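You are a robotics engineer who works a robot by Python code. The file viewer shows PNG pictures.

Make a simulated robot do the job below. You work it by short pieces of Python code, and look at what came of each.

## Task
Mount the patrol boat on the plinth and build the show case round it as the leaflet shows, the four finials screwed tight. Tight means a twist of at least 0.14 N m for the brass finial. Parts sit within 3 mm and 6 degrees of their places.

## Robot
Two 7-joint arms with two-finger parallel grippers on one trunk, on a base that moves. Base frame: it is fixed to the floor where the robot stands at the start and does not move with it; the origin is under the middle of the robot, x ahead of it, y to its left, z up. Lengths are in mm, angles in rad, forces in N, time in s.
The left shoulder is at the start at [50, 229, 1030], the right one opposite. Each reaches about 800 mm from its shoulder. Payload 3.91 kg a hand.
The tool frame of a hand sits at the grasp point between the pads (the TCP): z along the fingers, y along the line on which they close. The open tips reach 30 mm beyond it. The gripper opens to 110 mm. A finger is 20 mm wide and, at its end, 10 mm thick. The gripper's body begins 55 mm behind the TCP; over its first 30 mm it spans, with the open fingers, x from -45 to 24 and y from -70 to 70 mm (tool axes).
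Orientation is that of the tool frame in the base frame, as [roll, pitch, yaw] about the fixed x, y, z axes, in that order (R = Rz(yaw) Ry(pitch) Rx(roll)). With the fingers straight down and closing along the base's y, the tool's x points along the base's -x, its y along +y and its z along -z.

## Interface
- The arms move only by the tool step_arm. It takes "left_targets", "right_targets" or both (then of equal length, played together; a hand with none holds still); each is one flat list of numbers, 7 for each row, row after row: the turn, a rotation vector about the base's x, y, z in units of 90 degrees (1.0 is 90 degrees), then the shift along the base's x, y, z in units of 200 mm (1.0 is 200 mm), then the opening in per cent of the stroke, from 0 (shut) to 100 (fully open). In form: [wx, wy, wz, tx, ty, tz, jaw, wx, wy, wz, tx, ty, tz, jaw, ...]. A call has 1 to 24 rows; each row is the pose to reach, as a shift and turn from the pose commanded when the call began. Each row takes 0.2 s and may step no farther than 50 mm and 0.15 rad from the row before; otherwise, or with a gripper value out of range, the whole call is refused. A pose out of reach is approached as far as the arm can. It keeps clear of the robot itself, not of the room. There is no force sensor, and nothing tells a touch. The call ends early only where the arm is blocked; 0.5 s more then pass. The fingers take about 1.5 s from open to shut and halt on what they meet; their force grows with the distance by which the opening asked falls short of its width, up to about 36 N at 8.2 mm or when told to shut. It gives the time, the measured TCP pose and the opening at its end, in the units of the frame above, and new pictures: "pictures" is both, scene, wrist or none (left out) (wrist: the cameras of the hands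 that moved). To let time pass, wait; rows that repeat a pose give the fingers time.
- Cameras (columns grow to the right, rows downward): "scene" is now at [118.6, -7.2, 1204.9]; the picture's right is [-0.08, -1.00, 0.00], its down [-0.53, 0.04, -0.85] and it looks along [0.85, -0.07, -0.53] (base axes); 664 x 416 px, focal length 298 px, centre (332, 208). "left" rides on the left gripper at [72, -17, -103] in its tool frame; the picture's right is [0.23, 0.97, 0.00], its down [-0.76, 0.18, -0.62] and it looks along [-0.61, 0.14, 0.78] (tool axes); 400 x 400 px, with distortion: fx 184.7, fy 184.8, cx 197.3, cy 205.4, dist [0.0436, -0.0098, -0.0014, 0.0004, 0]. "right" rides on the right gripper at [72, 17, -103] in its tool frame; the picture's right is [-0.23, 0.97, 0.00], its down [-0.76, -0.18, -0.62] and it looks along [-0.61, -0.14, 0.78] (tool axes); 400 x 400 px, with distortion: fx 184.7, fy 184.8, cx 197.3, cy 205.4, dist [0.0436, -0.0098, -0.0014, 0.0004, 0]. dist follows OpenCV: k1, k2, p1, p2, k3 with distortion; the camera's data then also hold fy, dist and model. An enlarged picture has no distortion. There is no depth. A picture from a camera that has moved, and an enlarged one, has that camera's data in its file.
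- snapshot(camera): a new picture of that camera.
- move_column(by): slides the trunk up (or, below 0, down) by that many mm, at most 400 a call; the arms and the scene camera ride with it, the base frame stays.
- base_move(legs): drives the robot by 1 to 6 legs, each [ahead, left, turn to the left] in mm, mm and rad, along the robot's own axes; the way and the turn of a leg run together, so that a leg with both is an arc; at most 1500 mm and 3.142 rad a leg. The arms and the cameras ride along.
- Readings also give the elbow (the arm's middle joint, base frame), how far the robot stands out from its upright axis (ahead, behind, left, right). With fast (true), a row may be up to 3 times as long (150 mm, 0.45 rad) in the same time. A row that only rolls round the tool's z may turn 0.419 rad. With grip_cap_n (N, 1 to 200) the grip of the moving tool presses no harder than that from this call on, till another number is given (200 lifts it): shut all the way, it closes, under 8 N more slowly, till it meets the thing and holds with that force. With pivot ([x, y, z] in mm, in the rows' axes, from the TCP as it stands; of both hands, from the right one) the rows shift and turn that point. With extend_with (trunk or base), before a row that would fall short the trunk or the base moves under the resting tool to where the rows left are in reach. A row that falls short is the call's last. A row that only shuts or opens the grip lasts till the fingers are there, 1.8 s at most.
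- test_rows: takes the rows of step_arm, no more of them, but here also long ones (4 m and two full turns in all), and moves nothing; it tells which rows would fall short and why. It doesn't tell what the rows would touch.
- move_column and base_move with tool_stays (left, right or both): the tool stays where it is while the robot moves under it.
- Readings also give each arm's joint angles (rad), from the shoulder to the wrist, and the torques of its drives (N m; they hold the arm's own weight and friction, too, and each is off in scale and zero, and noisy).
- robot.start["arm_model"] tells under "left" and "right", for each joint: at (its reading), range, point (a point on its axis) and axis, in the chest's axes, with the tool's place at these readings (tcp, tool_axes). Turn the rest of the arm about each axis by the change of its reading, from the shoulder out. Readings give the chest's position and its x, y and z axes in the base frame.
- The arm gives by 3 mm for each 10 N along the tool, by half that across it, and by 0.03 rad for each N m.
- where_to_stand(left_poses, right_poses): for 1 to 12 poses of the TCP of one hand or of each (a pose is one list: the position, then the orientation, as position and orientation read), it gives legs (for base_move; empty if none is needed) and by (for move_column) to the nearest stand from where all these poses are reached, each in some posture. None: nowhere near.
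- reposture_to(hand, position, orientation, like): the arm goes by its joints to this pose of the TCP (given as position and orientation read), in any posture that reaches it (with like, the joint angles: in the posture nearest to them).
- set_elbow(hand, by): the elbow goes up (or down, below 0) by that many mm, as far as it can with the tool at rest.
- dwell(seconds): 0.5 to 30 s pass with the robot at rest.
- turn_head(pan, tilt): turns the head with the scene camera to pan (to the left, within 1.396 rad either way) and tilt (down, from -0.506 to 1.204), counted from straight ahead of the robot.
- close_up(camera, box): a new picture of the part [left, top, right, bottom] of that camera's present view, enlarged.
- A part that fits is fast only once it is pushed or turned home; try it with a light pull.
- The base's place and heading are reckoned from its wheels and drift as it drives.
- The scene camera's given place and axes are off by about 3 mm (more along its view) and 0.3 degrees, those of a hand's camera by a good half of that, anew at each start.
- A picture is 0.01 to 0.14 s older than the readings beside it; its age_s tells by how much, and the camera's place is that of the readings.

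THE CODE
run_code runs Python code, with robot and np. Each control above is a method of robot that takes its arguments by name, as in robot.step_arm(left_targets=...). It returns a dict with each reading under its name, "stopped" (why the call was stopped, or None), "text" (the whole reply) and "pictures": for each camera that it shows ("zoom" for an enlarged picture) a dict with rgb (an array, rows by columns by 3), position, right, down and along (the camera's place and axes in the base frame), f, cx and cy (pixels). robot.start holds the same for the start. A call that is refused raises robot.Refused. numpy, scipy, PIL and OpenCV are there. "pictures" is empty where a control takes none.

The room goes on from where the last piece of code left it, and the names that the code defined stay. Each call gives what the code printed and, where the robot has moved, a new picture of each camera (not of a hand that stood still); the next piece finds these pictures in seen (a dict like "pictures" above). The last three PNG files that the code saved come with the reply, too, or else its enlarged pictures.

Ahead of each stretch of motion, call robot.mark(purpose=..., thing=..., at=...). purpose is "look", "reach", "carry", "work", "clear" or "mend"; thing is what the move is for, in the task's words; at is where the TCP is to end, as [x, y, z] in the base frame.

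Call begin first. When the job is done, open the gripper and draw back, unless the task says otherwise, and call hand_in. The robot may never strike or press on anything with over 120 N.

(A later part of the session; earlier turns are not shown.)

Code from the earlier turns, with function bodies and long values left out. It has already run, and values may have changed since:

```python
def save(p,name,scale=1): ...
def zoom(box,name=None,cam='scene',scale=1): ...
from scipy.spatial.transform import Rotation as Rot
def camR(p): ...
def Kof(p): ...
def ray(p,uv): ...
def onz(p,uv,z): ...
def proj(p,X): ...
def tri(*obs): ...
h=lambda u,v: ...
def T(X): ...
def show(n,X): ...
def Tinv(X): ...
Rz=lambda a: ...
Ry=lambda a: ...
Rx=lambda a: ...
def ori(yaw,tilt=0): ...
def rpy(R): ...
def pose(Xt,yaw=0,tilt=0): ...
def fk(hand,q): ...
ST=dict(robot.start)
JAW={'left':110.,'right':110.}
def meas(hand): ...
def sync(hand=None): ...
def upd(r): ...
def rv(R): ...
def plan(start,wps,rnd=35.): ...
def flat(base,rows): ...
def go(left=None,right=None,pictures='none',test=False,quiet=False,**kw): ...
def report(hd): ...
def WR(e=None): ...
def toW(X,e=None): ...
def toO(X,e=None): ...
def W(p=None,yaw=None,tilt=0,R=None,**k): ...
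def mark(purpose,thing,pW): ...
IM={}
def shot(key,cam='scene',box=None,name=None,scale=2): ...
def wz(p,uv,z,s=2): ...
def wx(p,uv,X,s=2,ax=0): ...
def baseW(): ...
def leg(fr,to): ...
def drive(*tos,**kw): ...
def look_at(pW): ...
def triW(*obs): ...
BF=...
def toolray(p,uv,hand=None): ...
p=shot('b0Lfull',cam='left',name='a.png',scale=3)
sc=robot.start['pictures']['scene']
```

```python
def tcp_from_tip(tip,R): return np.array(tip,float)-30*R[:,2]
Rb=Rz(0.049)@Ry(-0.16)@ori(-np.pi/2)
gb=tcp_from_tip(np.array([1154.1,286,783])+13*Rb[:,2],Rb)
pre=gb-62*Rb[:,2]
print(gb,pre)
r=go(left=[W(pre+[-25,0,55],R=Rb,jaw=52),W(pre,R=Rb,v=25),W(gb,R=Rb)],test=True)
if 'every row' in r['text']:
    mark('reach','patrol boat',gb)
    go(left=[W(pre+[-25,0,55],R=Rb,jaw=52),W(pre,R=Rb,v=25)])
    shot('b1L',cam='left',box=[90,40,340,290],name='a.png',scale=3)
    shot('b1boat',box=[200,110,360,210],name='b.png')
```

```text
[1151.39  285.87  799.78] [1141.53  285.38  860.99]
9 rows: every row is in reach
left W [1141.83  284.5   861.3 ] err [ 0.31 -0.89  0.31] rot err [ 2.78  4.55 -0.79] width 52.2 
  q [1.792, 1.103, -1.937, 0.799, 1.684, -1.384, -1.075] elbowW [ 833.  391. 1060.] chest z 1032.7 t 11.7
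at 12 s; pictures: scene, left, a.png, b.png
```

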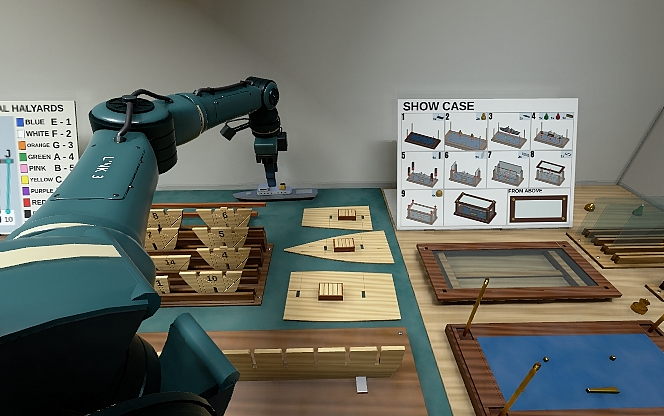

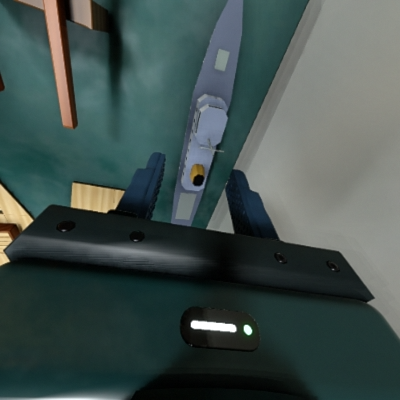

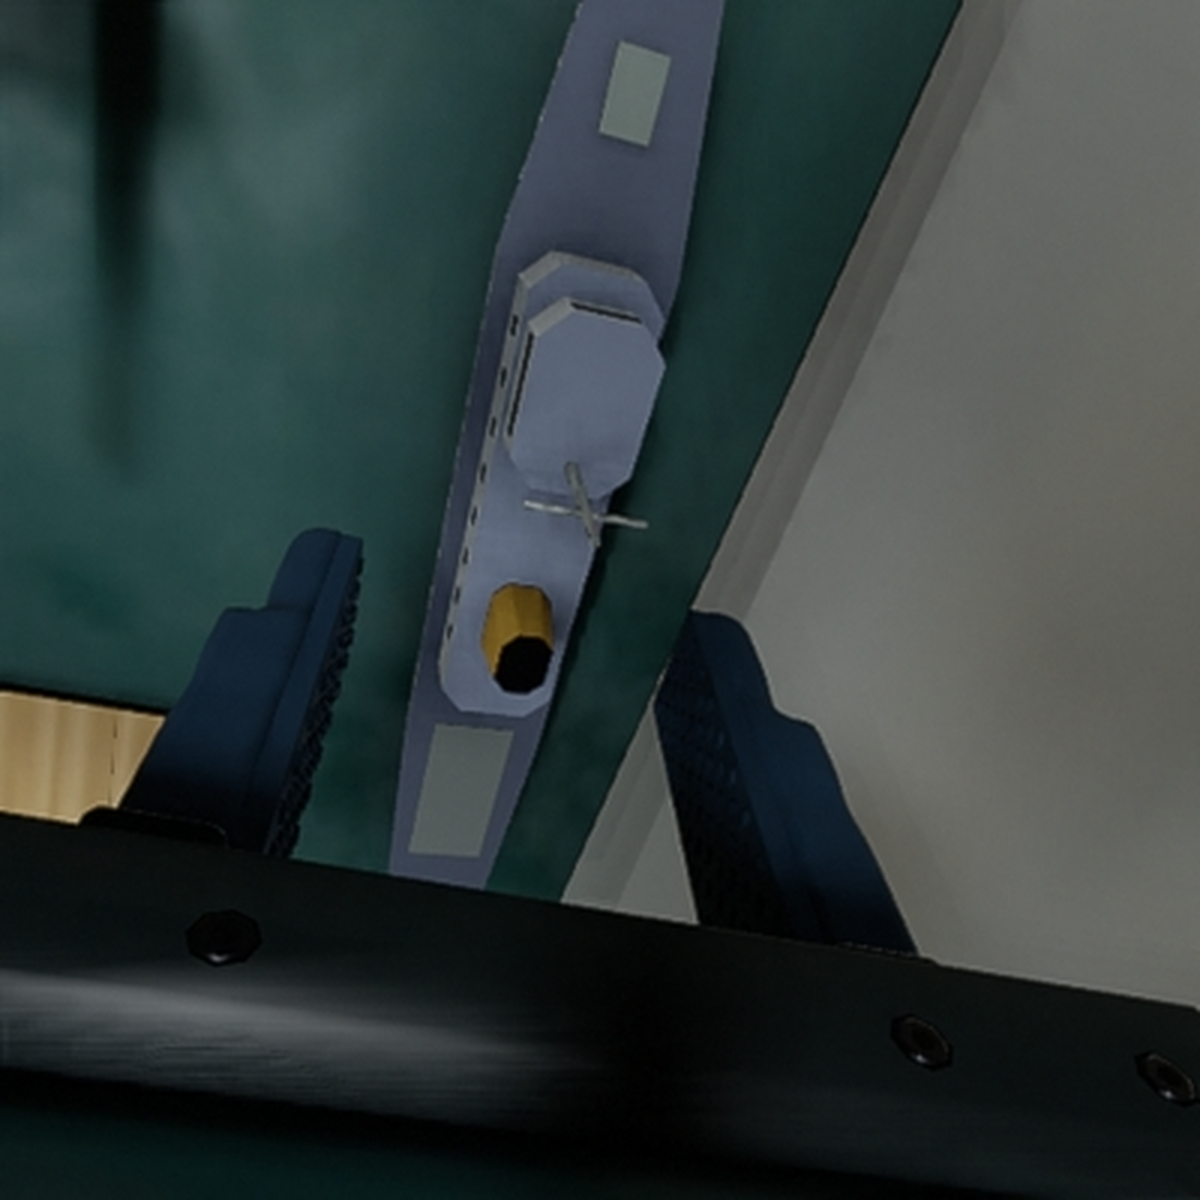

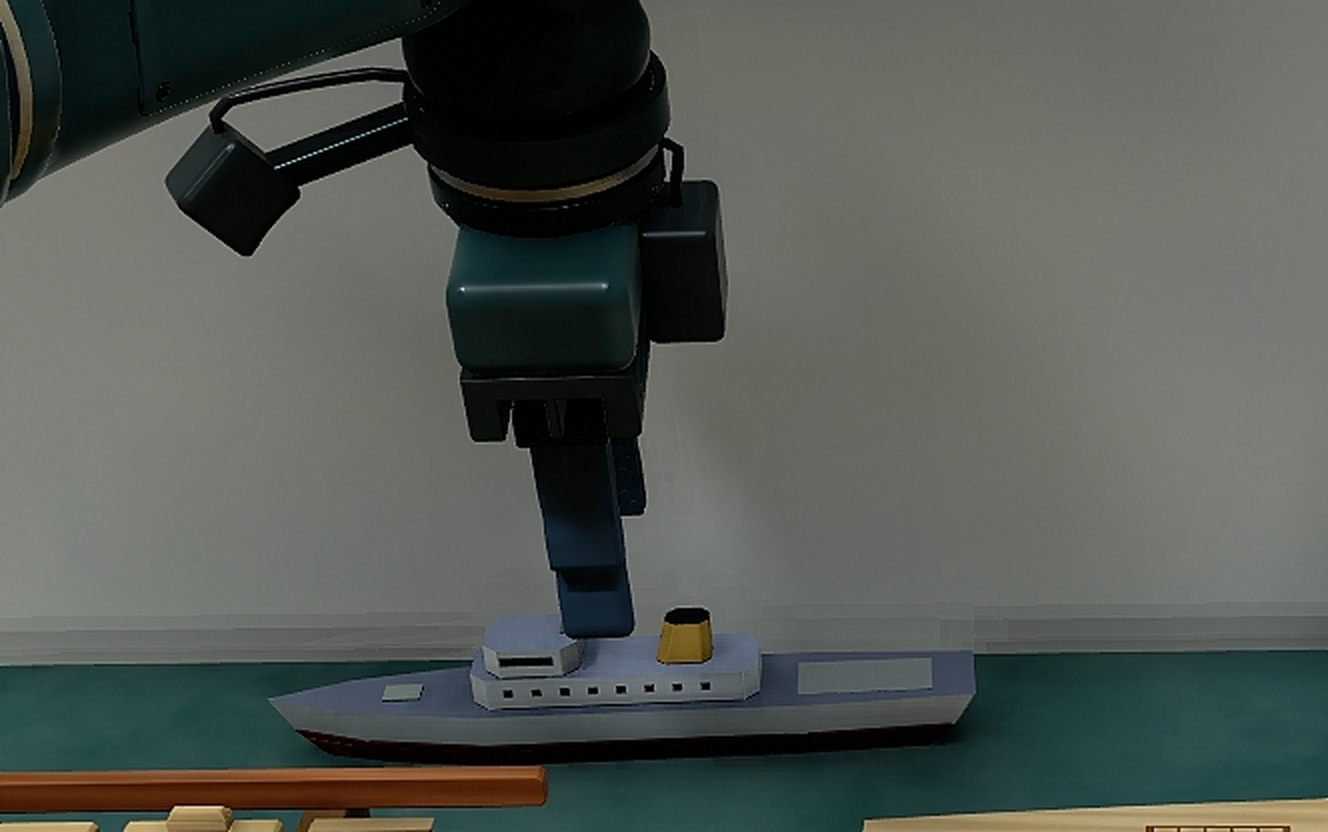

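```python
B1={'hatch fwd near':(619,40),'hatch aft near':(599,134),'hatch aft far':(650,146),'hatch fwd far':(671,55),'mast top':(596,544),'mast foot':(571,466),'funnel':(523,664),'pad fwd near':(436,724),'pad fwd far':(514,731),'win1':(513,326),'win8':(449,632)}
for n,uv in B1.items(): print(n,*triW(('b0L',BF[n][1],3),('b1L',uv,3)),*triW(('b0boat',BF[n][0],2),('b1L',uv,3)))
for n,a,b in [('pad aft near',(1103,393),(408,852)),('pad aft far',(1102,349),(479,857))]: print(n,*triW(('b0boat',a,2),('b1L',b,3)))
for uv in [(496,245),(440,560),(682,280),(548,725)]: print(wz(IM['b1L'],uv,783,3))
for uv in [(961,5),(563,900)]: print('wall',wz(IM['b1L'],uv,762,3))
# finger tips in tool frame
for uv in [(362,538),(692,610),(653,703)]:
    o,d=toolray(IM['b1L'],(uv[0]/3,uv[1]/3));print(o+d*(30-o[2])/d[2])
shot('b1Lfull',cam='left')
```

```text
hatch fwd near [1148.85  365.49  779.31] [0.1, 0.1] [1147.95  365.63  782.5 ] [0.4, 0.4]
hatch aft near [1150.32  353.5   776.86] [0.4, 0.4] [1148.91  353.64  782.02] [0.5, 0.5]
hatch aft far [1159.57  353.94  776.6 ] [0.1, 0.1] [1157.62  354.37  782.64] [0.5, 0.5]
hatch fwd far [1158.06  365.92  778.05] [0.1, 0.1] [1156.57  366.09  782.87] [0.3, 0.3]
mast top [1156.49  302.1   823.89] [0.3, 0.3] [1155.36  303.15  827.99] [0.3, 0.3]
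mast foot [1156.45  305.36  798.19] [0.3, 0.3] [1155.42  306.09  802.69] [0.4, 0.4]
funnel [1157.77  265.49  803.26] [0.4, 0.4] [1157.55  266.06  806.19] [0.7, 0.7]
pad fwd near [1149.22  230.72  779.06] [0.5, 0.5] [1149.42  230.94  780.97] [0.6, 0.6]
pad fwd far [1169.46  231.03  777.79] [0.5, 0.5] [1169.05  232.29  781.33] [0.6, 0.6]
win1 [1142.67  322.73  783.52] [0.4, 0.4] [1141.77  323.43  787.88] [0.2, 0.2]
win8 [1145.34  259.49  784.33] [0.4, 0.4] [1145.2   260.2   787.13] [0.4, 0.4]
pad aft near [1151.5   186.98  780.81] [0.8, 0.8]
pad aft far [1171.55  187.68  780.79] [0.8, 0.8]
[1136.58  333.79  783.  ]
[1140.08  274.93  783.  ]
[1170.75  336.96  783.  ]
[1176.    237.31  783.  ]
wall [1211.15  387.68  762.  ]
wall [1210.67  155.28  762.  ]
[ 13.09 -27.27  30.  ]
[12.96 26.19 30.  ]
[-5.55 25.74 30.  ]
at 12 s; pictures: none, as the robot has not moved
```

```python
def projW(p,X): return proj(p,toO(np.atleast_2d(np.array(X,float)),p['ep']))
def toolpts(p,hand,X):
    st=p['st'];P0=np.array(st[hand+'_position']);R=Rot.from_euler('xyz',st[hand+'_orientation']).as_matrix();return np.atleast_2d(X)@R.T+P0
p=IM['b1boat']
print(proj(p,toolpts(p,'left',[[10,-36,30],[-10,-36,30],[10,-26,30],[24,-55,-55],[-24,-55,-55]]))*2)
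p=IM['b1L']
print(proj(p,toolpts(p,'left',[[10,-26.1,30],[10,26.1,30],[-10,26.1,30],[24,-55,-55]]))*3)
```

```text
[[574.08 638.16]
 [640.06 635.79]
 [576.6  617.84]
 [478.   443.01]
 [653.13 437.64]]
[[ 367.08  558.06]
 [ 685.26  625.82]
 [ 646.96  723.89]
 [-191.62  813.6 ]]
at 12 s; pictures: none, as the robot has not moved
```

```python
gb=tcp_from_tip(np.array([1156.2,286.5,782.5])+13*Rb[:,2],Rb)
mark('reach','patrol boat',gb)
go(left=[W(gb,R=Rb,v=18)])
def grip(hand,jaw,cap=None,pictures='none',reps=1):
    kw={} if cap is None else {'grip_cap_n':cap}
    r=upd(robot.step_arm(**{hand+'_targets':[0,0,0,0,0,0,float(jaw/1.1)]*reps},pictures=pictures,**kw));JAW[hand]=jaw
    if r['stopped']: print('STOPPED',r['stopped'])
    report(hand);return r
grip('left',0,cap=20)
shot('b2L',cam='left',box=[60,0,360,300],name='a.png',scale=3)
shot('b2boat',box=[215,145,335,220],name='b.png')
```

```text
left W [1153.03  286.39  797.5 ] err [-0.46  0.03 -1.78] rot err [ 2.78  4.55 -0.79] width 52.2 
  q [1.595, 1.031, -1.89, 0.642, 1.754, -1.262, -1.155] elbowW [ 838.  369. 1032.] chest z 1032.7 t 13.2
left W [1153.06  286.49  797.6 ] err [-0.43  0.12 -1.68] rot err [ 2.78  4.55 -0.79] width 32.9 
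  q [1.595, 1.033, -1.89, 0.642, 1.754, -1.262, -1.155] elbowW [ 841.  372. 1028.] chest z 1032.7 t 14.5
at 15 s; pictures: scene, left, a.png, b.png
```

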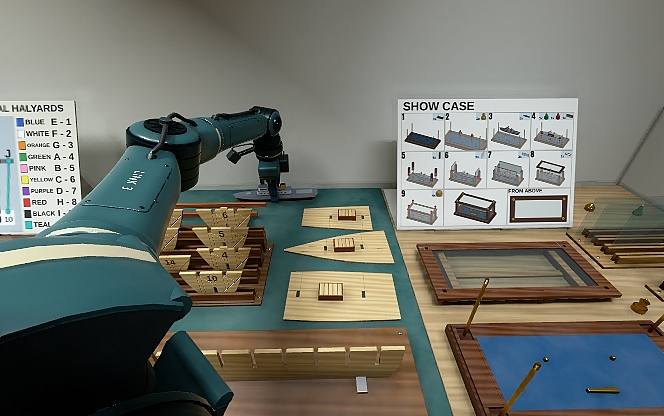

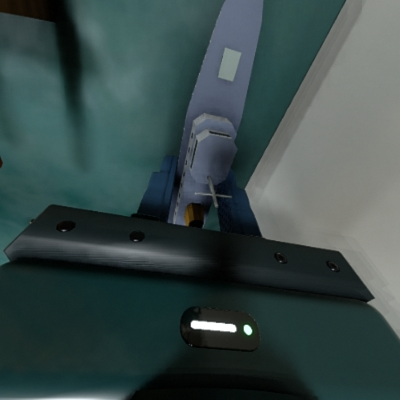

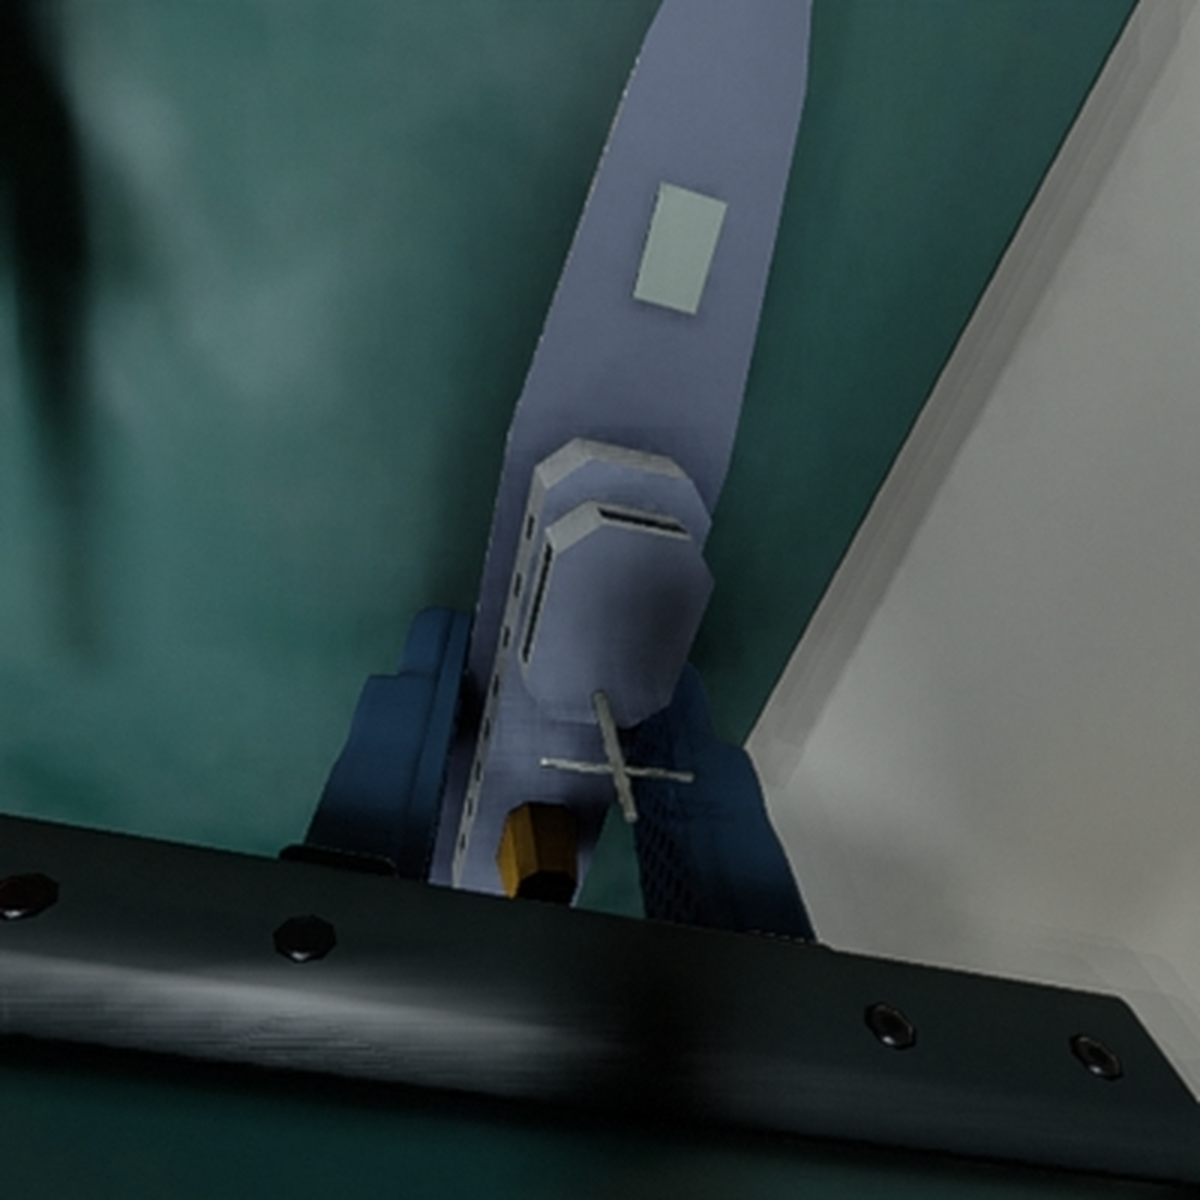

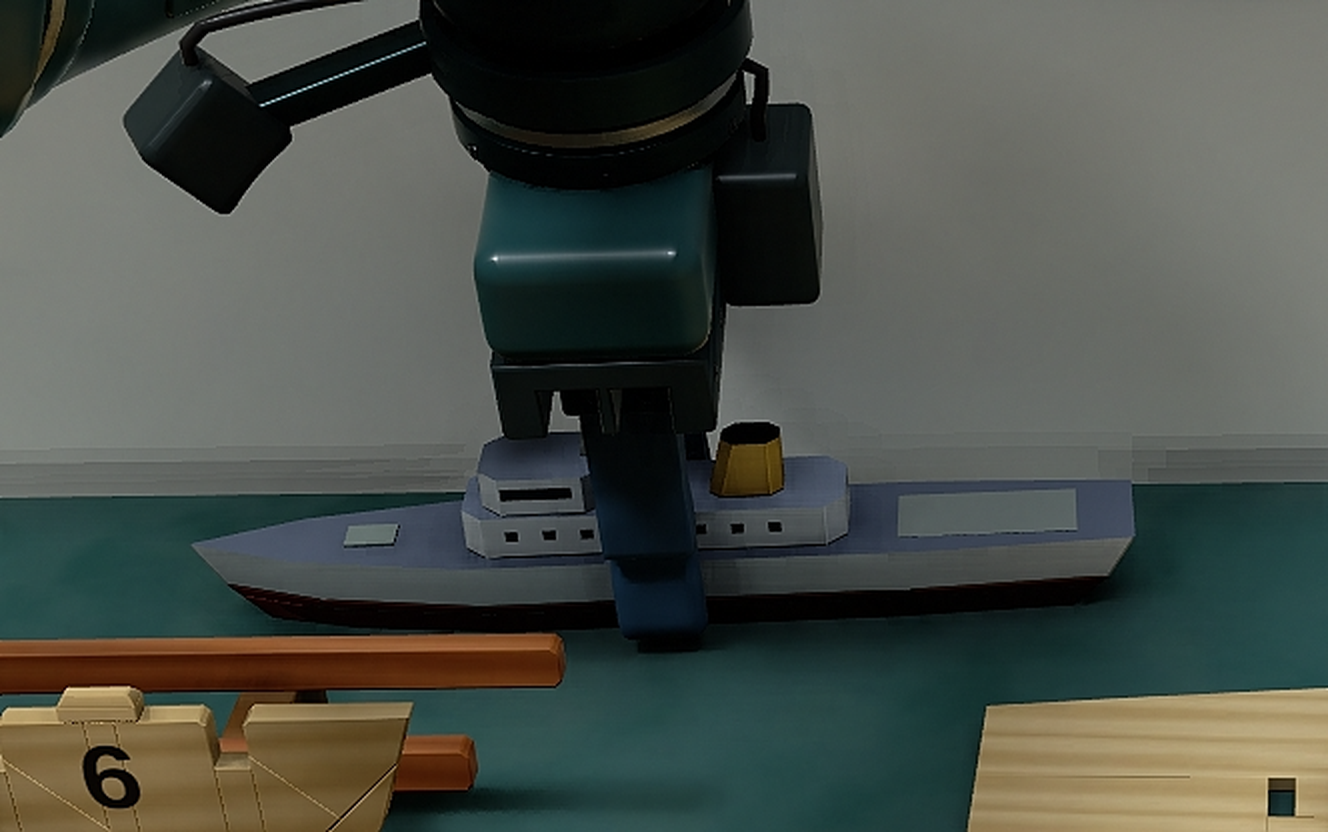

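```python
Rc=Rz(-0.77)@Ry(-0.16)@ori(-np.pi/2)
wp=[W(gb+[-14,0,85],R=Rb,v=30),W([1040,250,950],R=Rz(-0.2)@Rb),W([870,150,980],R=Rc)]
r=go(left=wp,test=True)
if 'every row' in r['text']:
    mark('carry','patrol boat',[870,150,980])
    go(left=wp)
    look_at([800,-250,800])
    shot('b3full',name='a.png')
    shot('b3L',cam='left',box=[60,0,360,300],name='b.png',scale=3)
```

```text
12 rows: every row is in reach
left W [868.76 150.96 980.1 ] err [-1.24  0.96  0.1 ] rot err [2.31 6.69 0.19] width 32.9 
  q [2.211, 1.292, -1.84, 1.983, 1.772, -1.698, -0.888] elbowW [ 801.  458. 1086.] chest z 1029.9 t 17.4
at 19 s; pictures: scene, left, a.png, b.png
```

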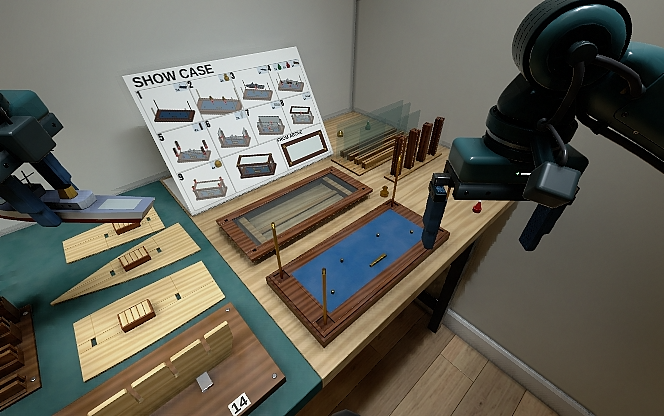

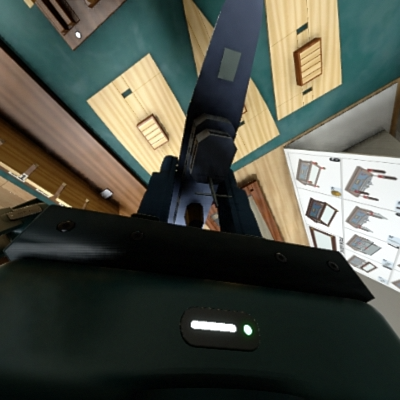

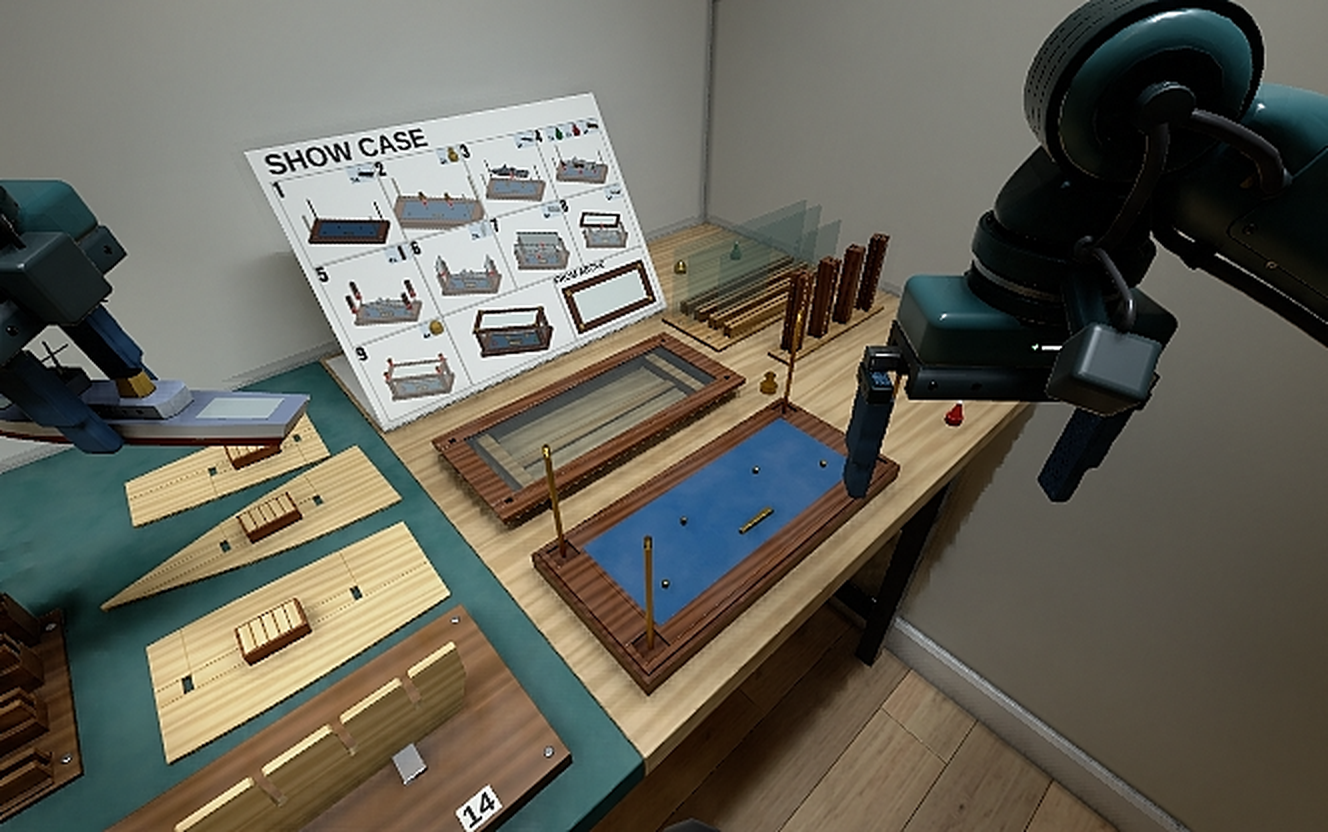

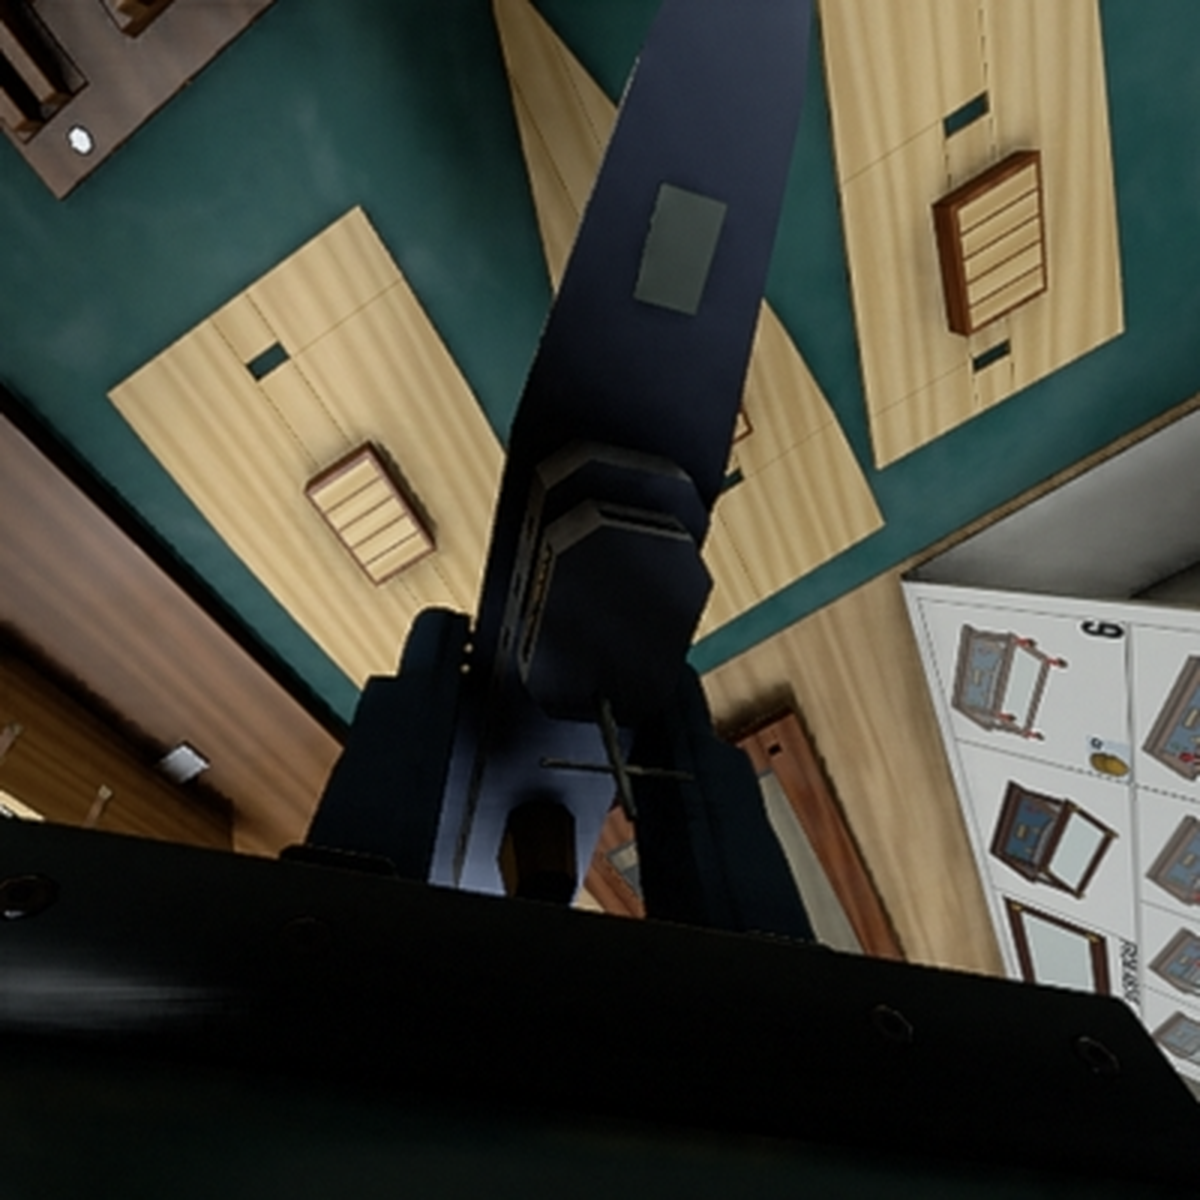

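```python
shot('b3rack',box=[320,90,460,200],name='a.png')
shot('b3plinth',box=[250,150,470,355],name='b.png')
shot('b3lid',box=[210,155,385,270],name='c.png')
print('red',wz(IM['b3full'],(954,421),760))
for uv in [(905,642),(1150,825)]: print('skirting',wz(IM['b3full'],uv,0))
print('leg',wz(IM['b3full'],(870,665),0),wz(IM['b3full'],(857,658),0))
print('base bit',wz(IM['b3full'],(690,822),250))
```

```text
red [ 589.39 -504.68  760.  ]
skirting [ 585.49 -758.91    0.  ]
skirting [ 120.64 -760.79    0.  ]
leg [ 607.66 -657.06    0.  ] [ 634.96 -650.3     0.  ]
base bit [ 610.22 -120.43  250.  ]
at 19 s; pictures: a.png, b.png, c.png
```

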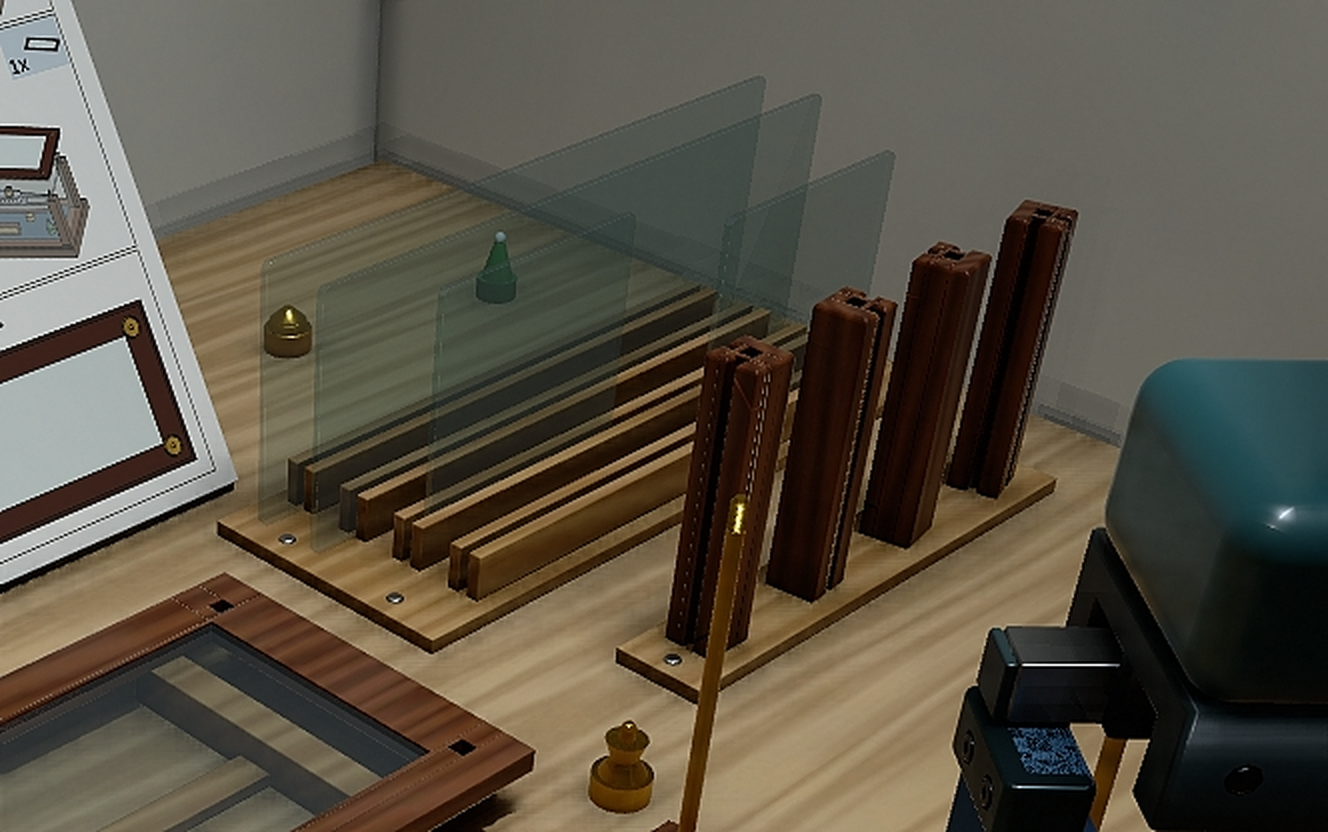

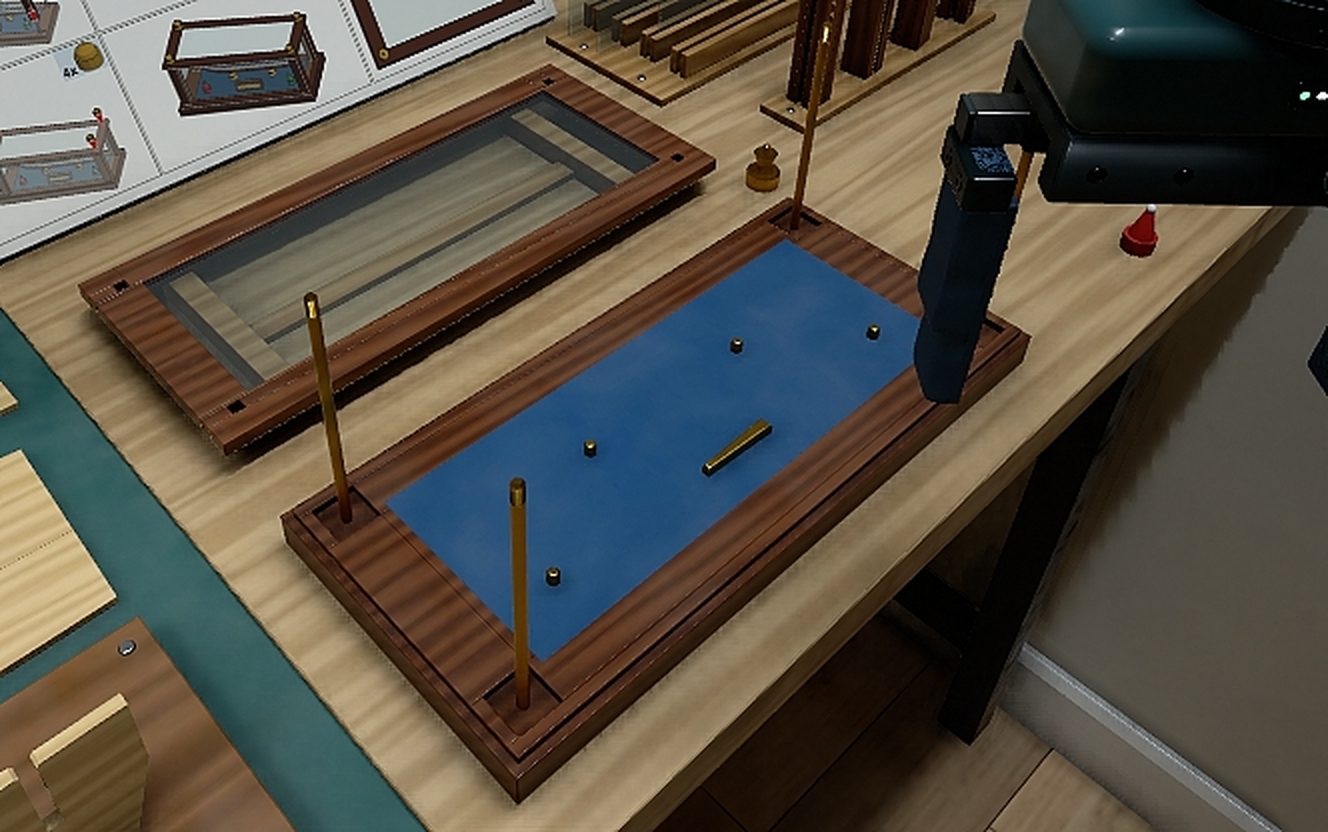

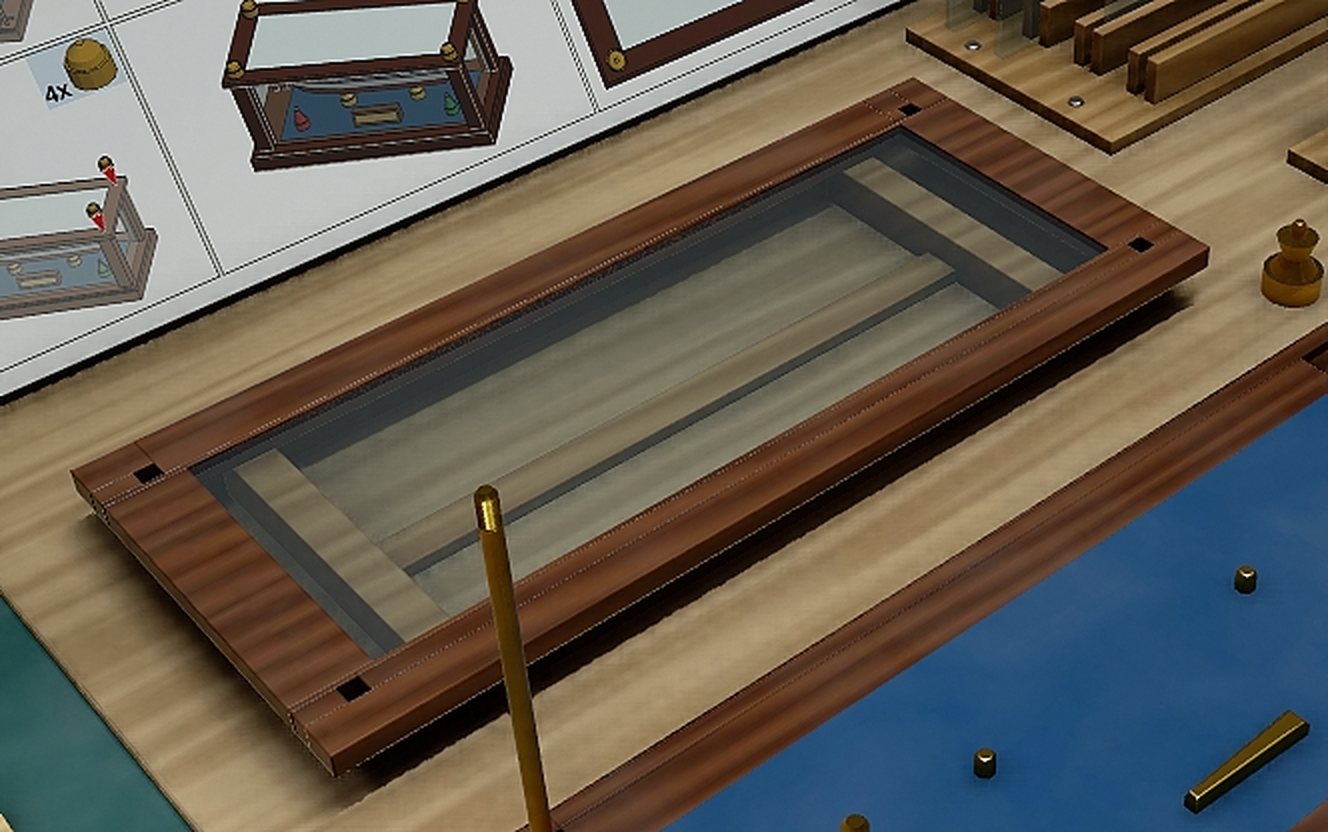

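```python
def column(by,**kw):
    r=upd(robot.move_column(by=float(by),**kw));sync();print('stopped',r['stopped'],'chest',ST['chest position']);return r
mark('carry','patrol boat',[706,257,1060])
column(80)
drive([305,-95,0.0])
look_at([720,-300,780])
shot('w0full',name='a.png')
```

```text
stopped None chest [275.4, 265.4, 1114.0]
stopped None baseW [306.9  -95.92   0.01] epoch 2
left W [ 697.91  262.17 1059.2 ] err [0. 0. 0.] rot err [0. 0. 0.] width 32.9 
  q [2.182, 1.295, -1.815, 1.986, 1.761, -1.698, -0.887] elbowW [ 434.  433. 1168.] chest z 1113.1 t 23.4
right W [ 687.41 -253.49 1033.4 ] err [0. 0. 0.] rot err [0. 0. 0.] width 110.0 
  q [1.452, 0.733, -1.045, 2.033, -1.445, 2.007, -1.836] elbowW [ 600. -510. 1094.] chest z 1113.1 t 23.4
at 25 s; pictures: scene, right, left, a.png
```

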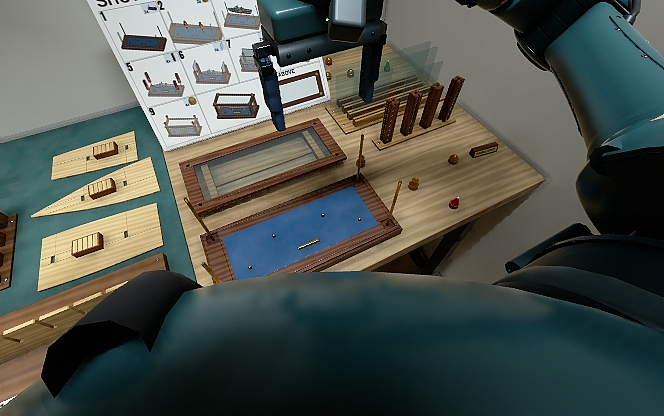

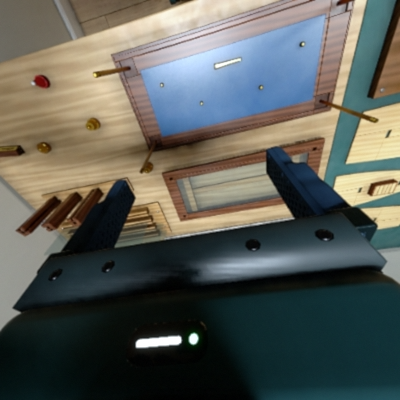

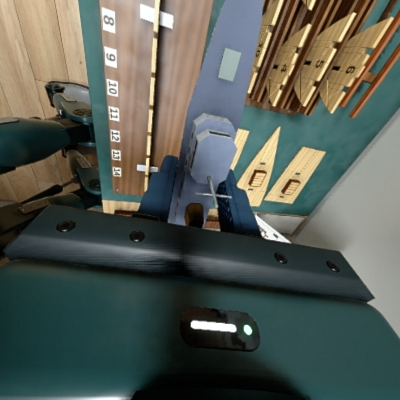

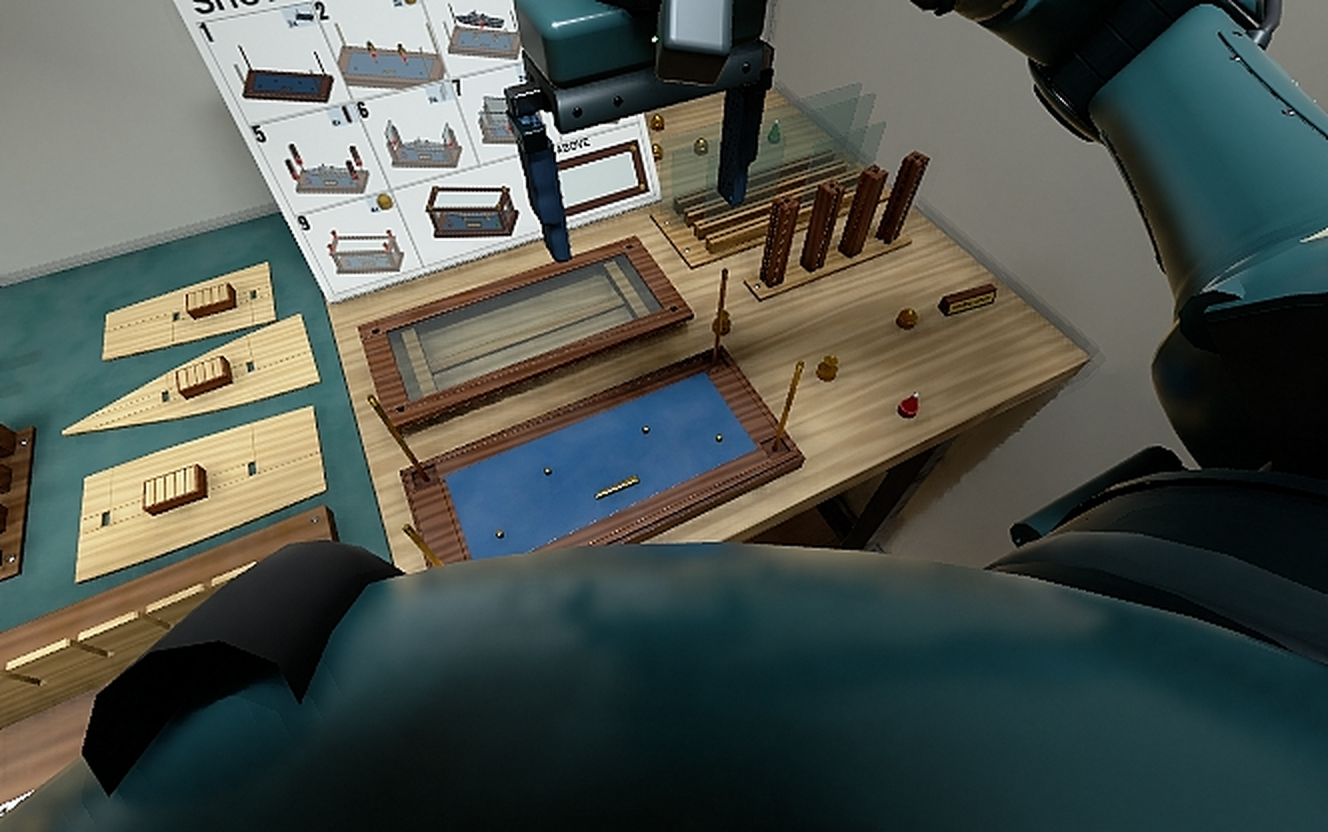

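```python
shot('w0plinth',box=[190,125,420,290],name='a.png')
shot('w0R',cam='right',box=[85,0,385,180],name='b.png',scale=3)
shot('w0parts',box=[385,120,525,220],name='c.png')
shot('w0rack',box=[310,35,480,155])
shot('w0lid',box=[170,105,360,225])
shot('w0Rfull',cam='right')
shot('w0R2',cam='right',box=[0,60,180,240])
shot('w0R3',cam='right',box=[150,60,340,250])
```

```text
at 25 s; pictures: a.png, b.png, c.png
```

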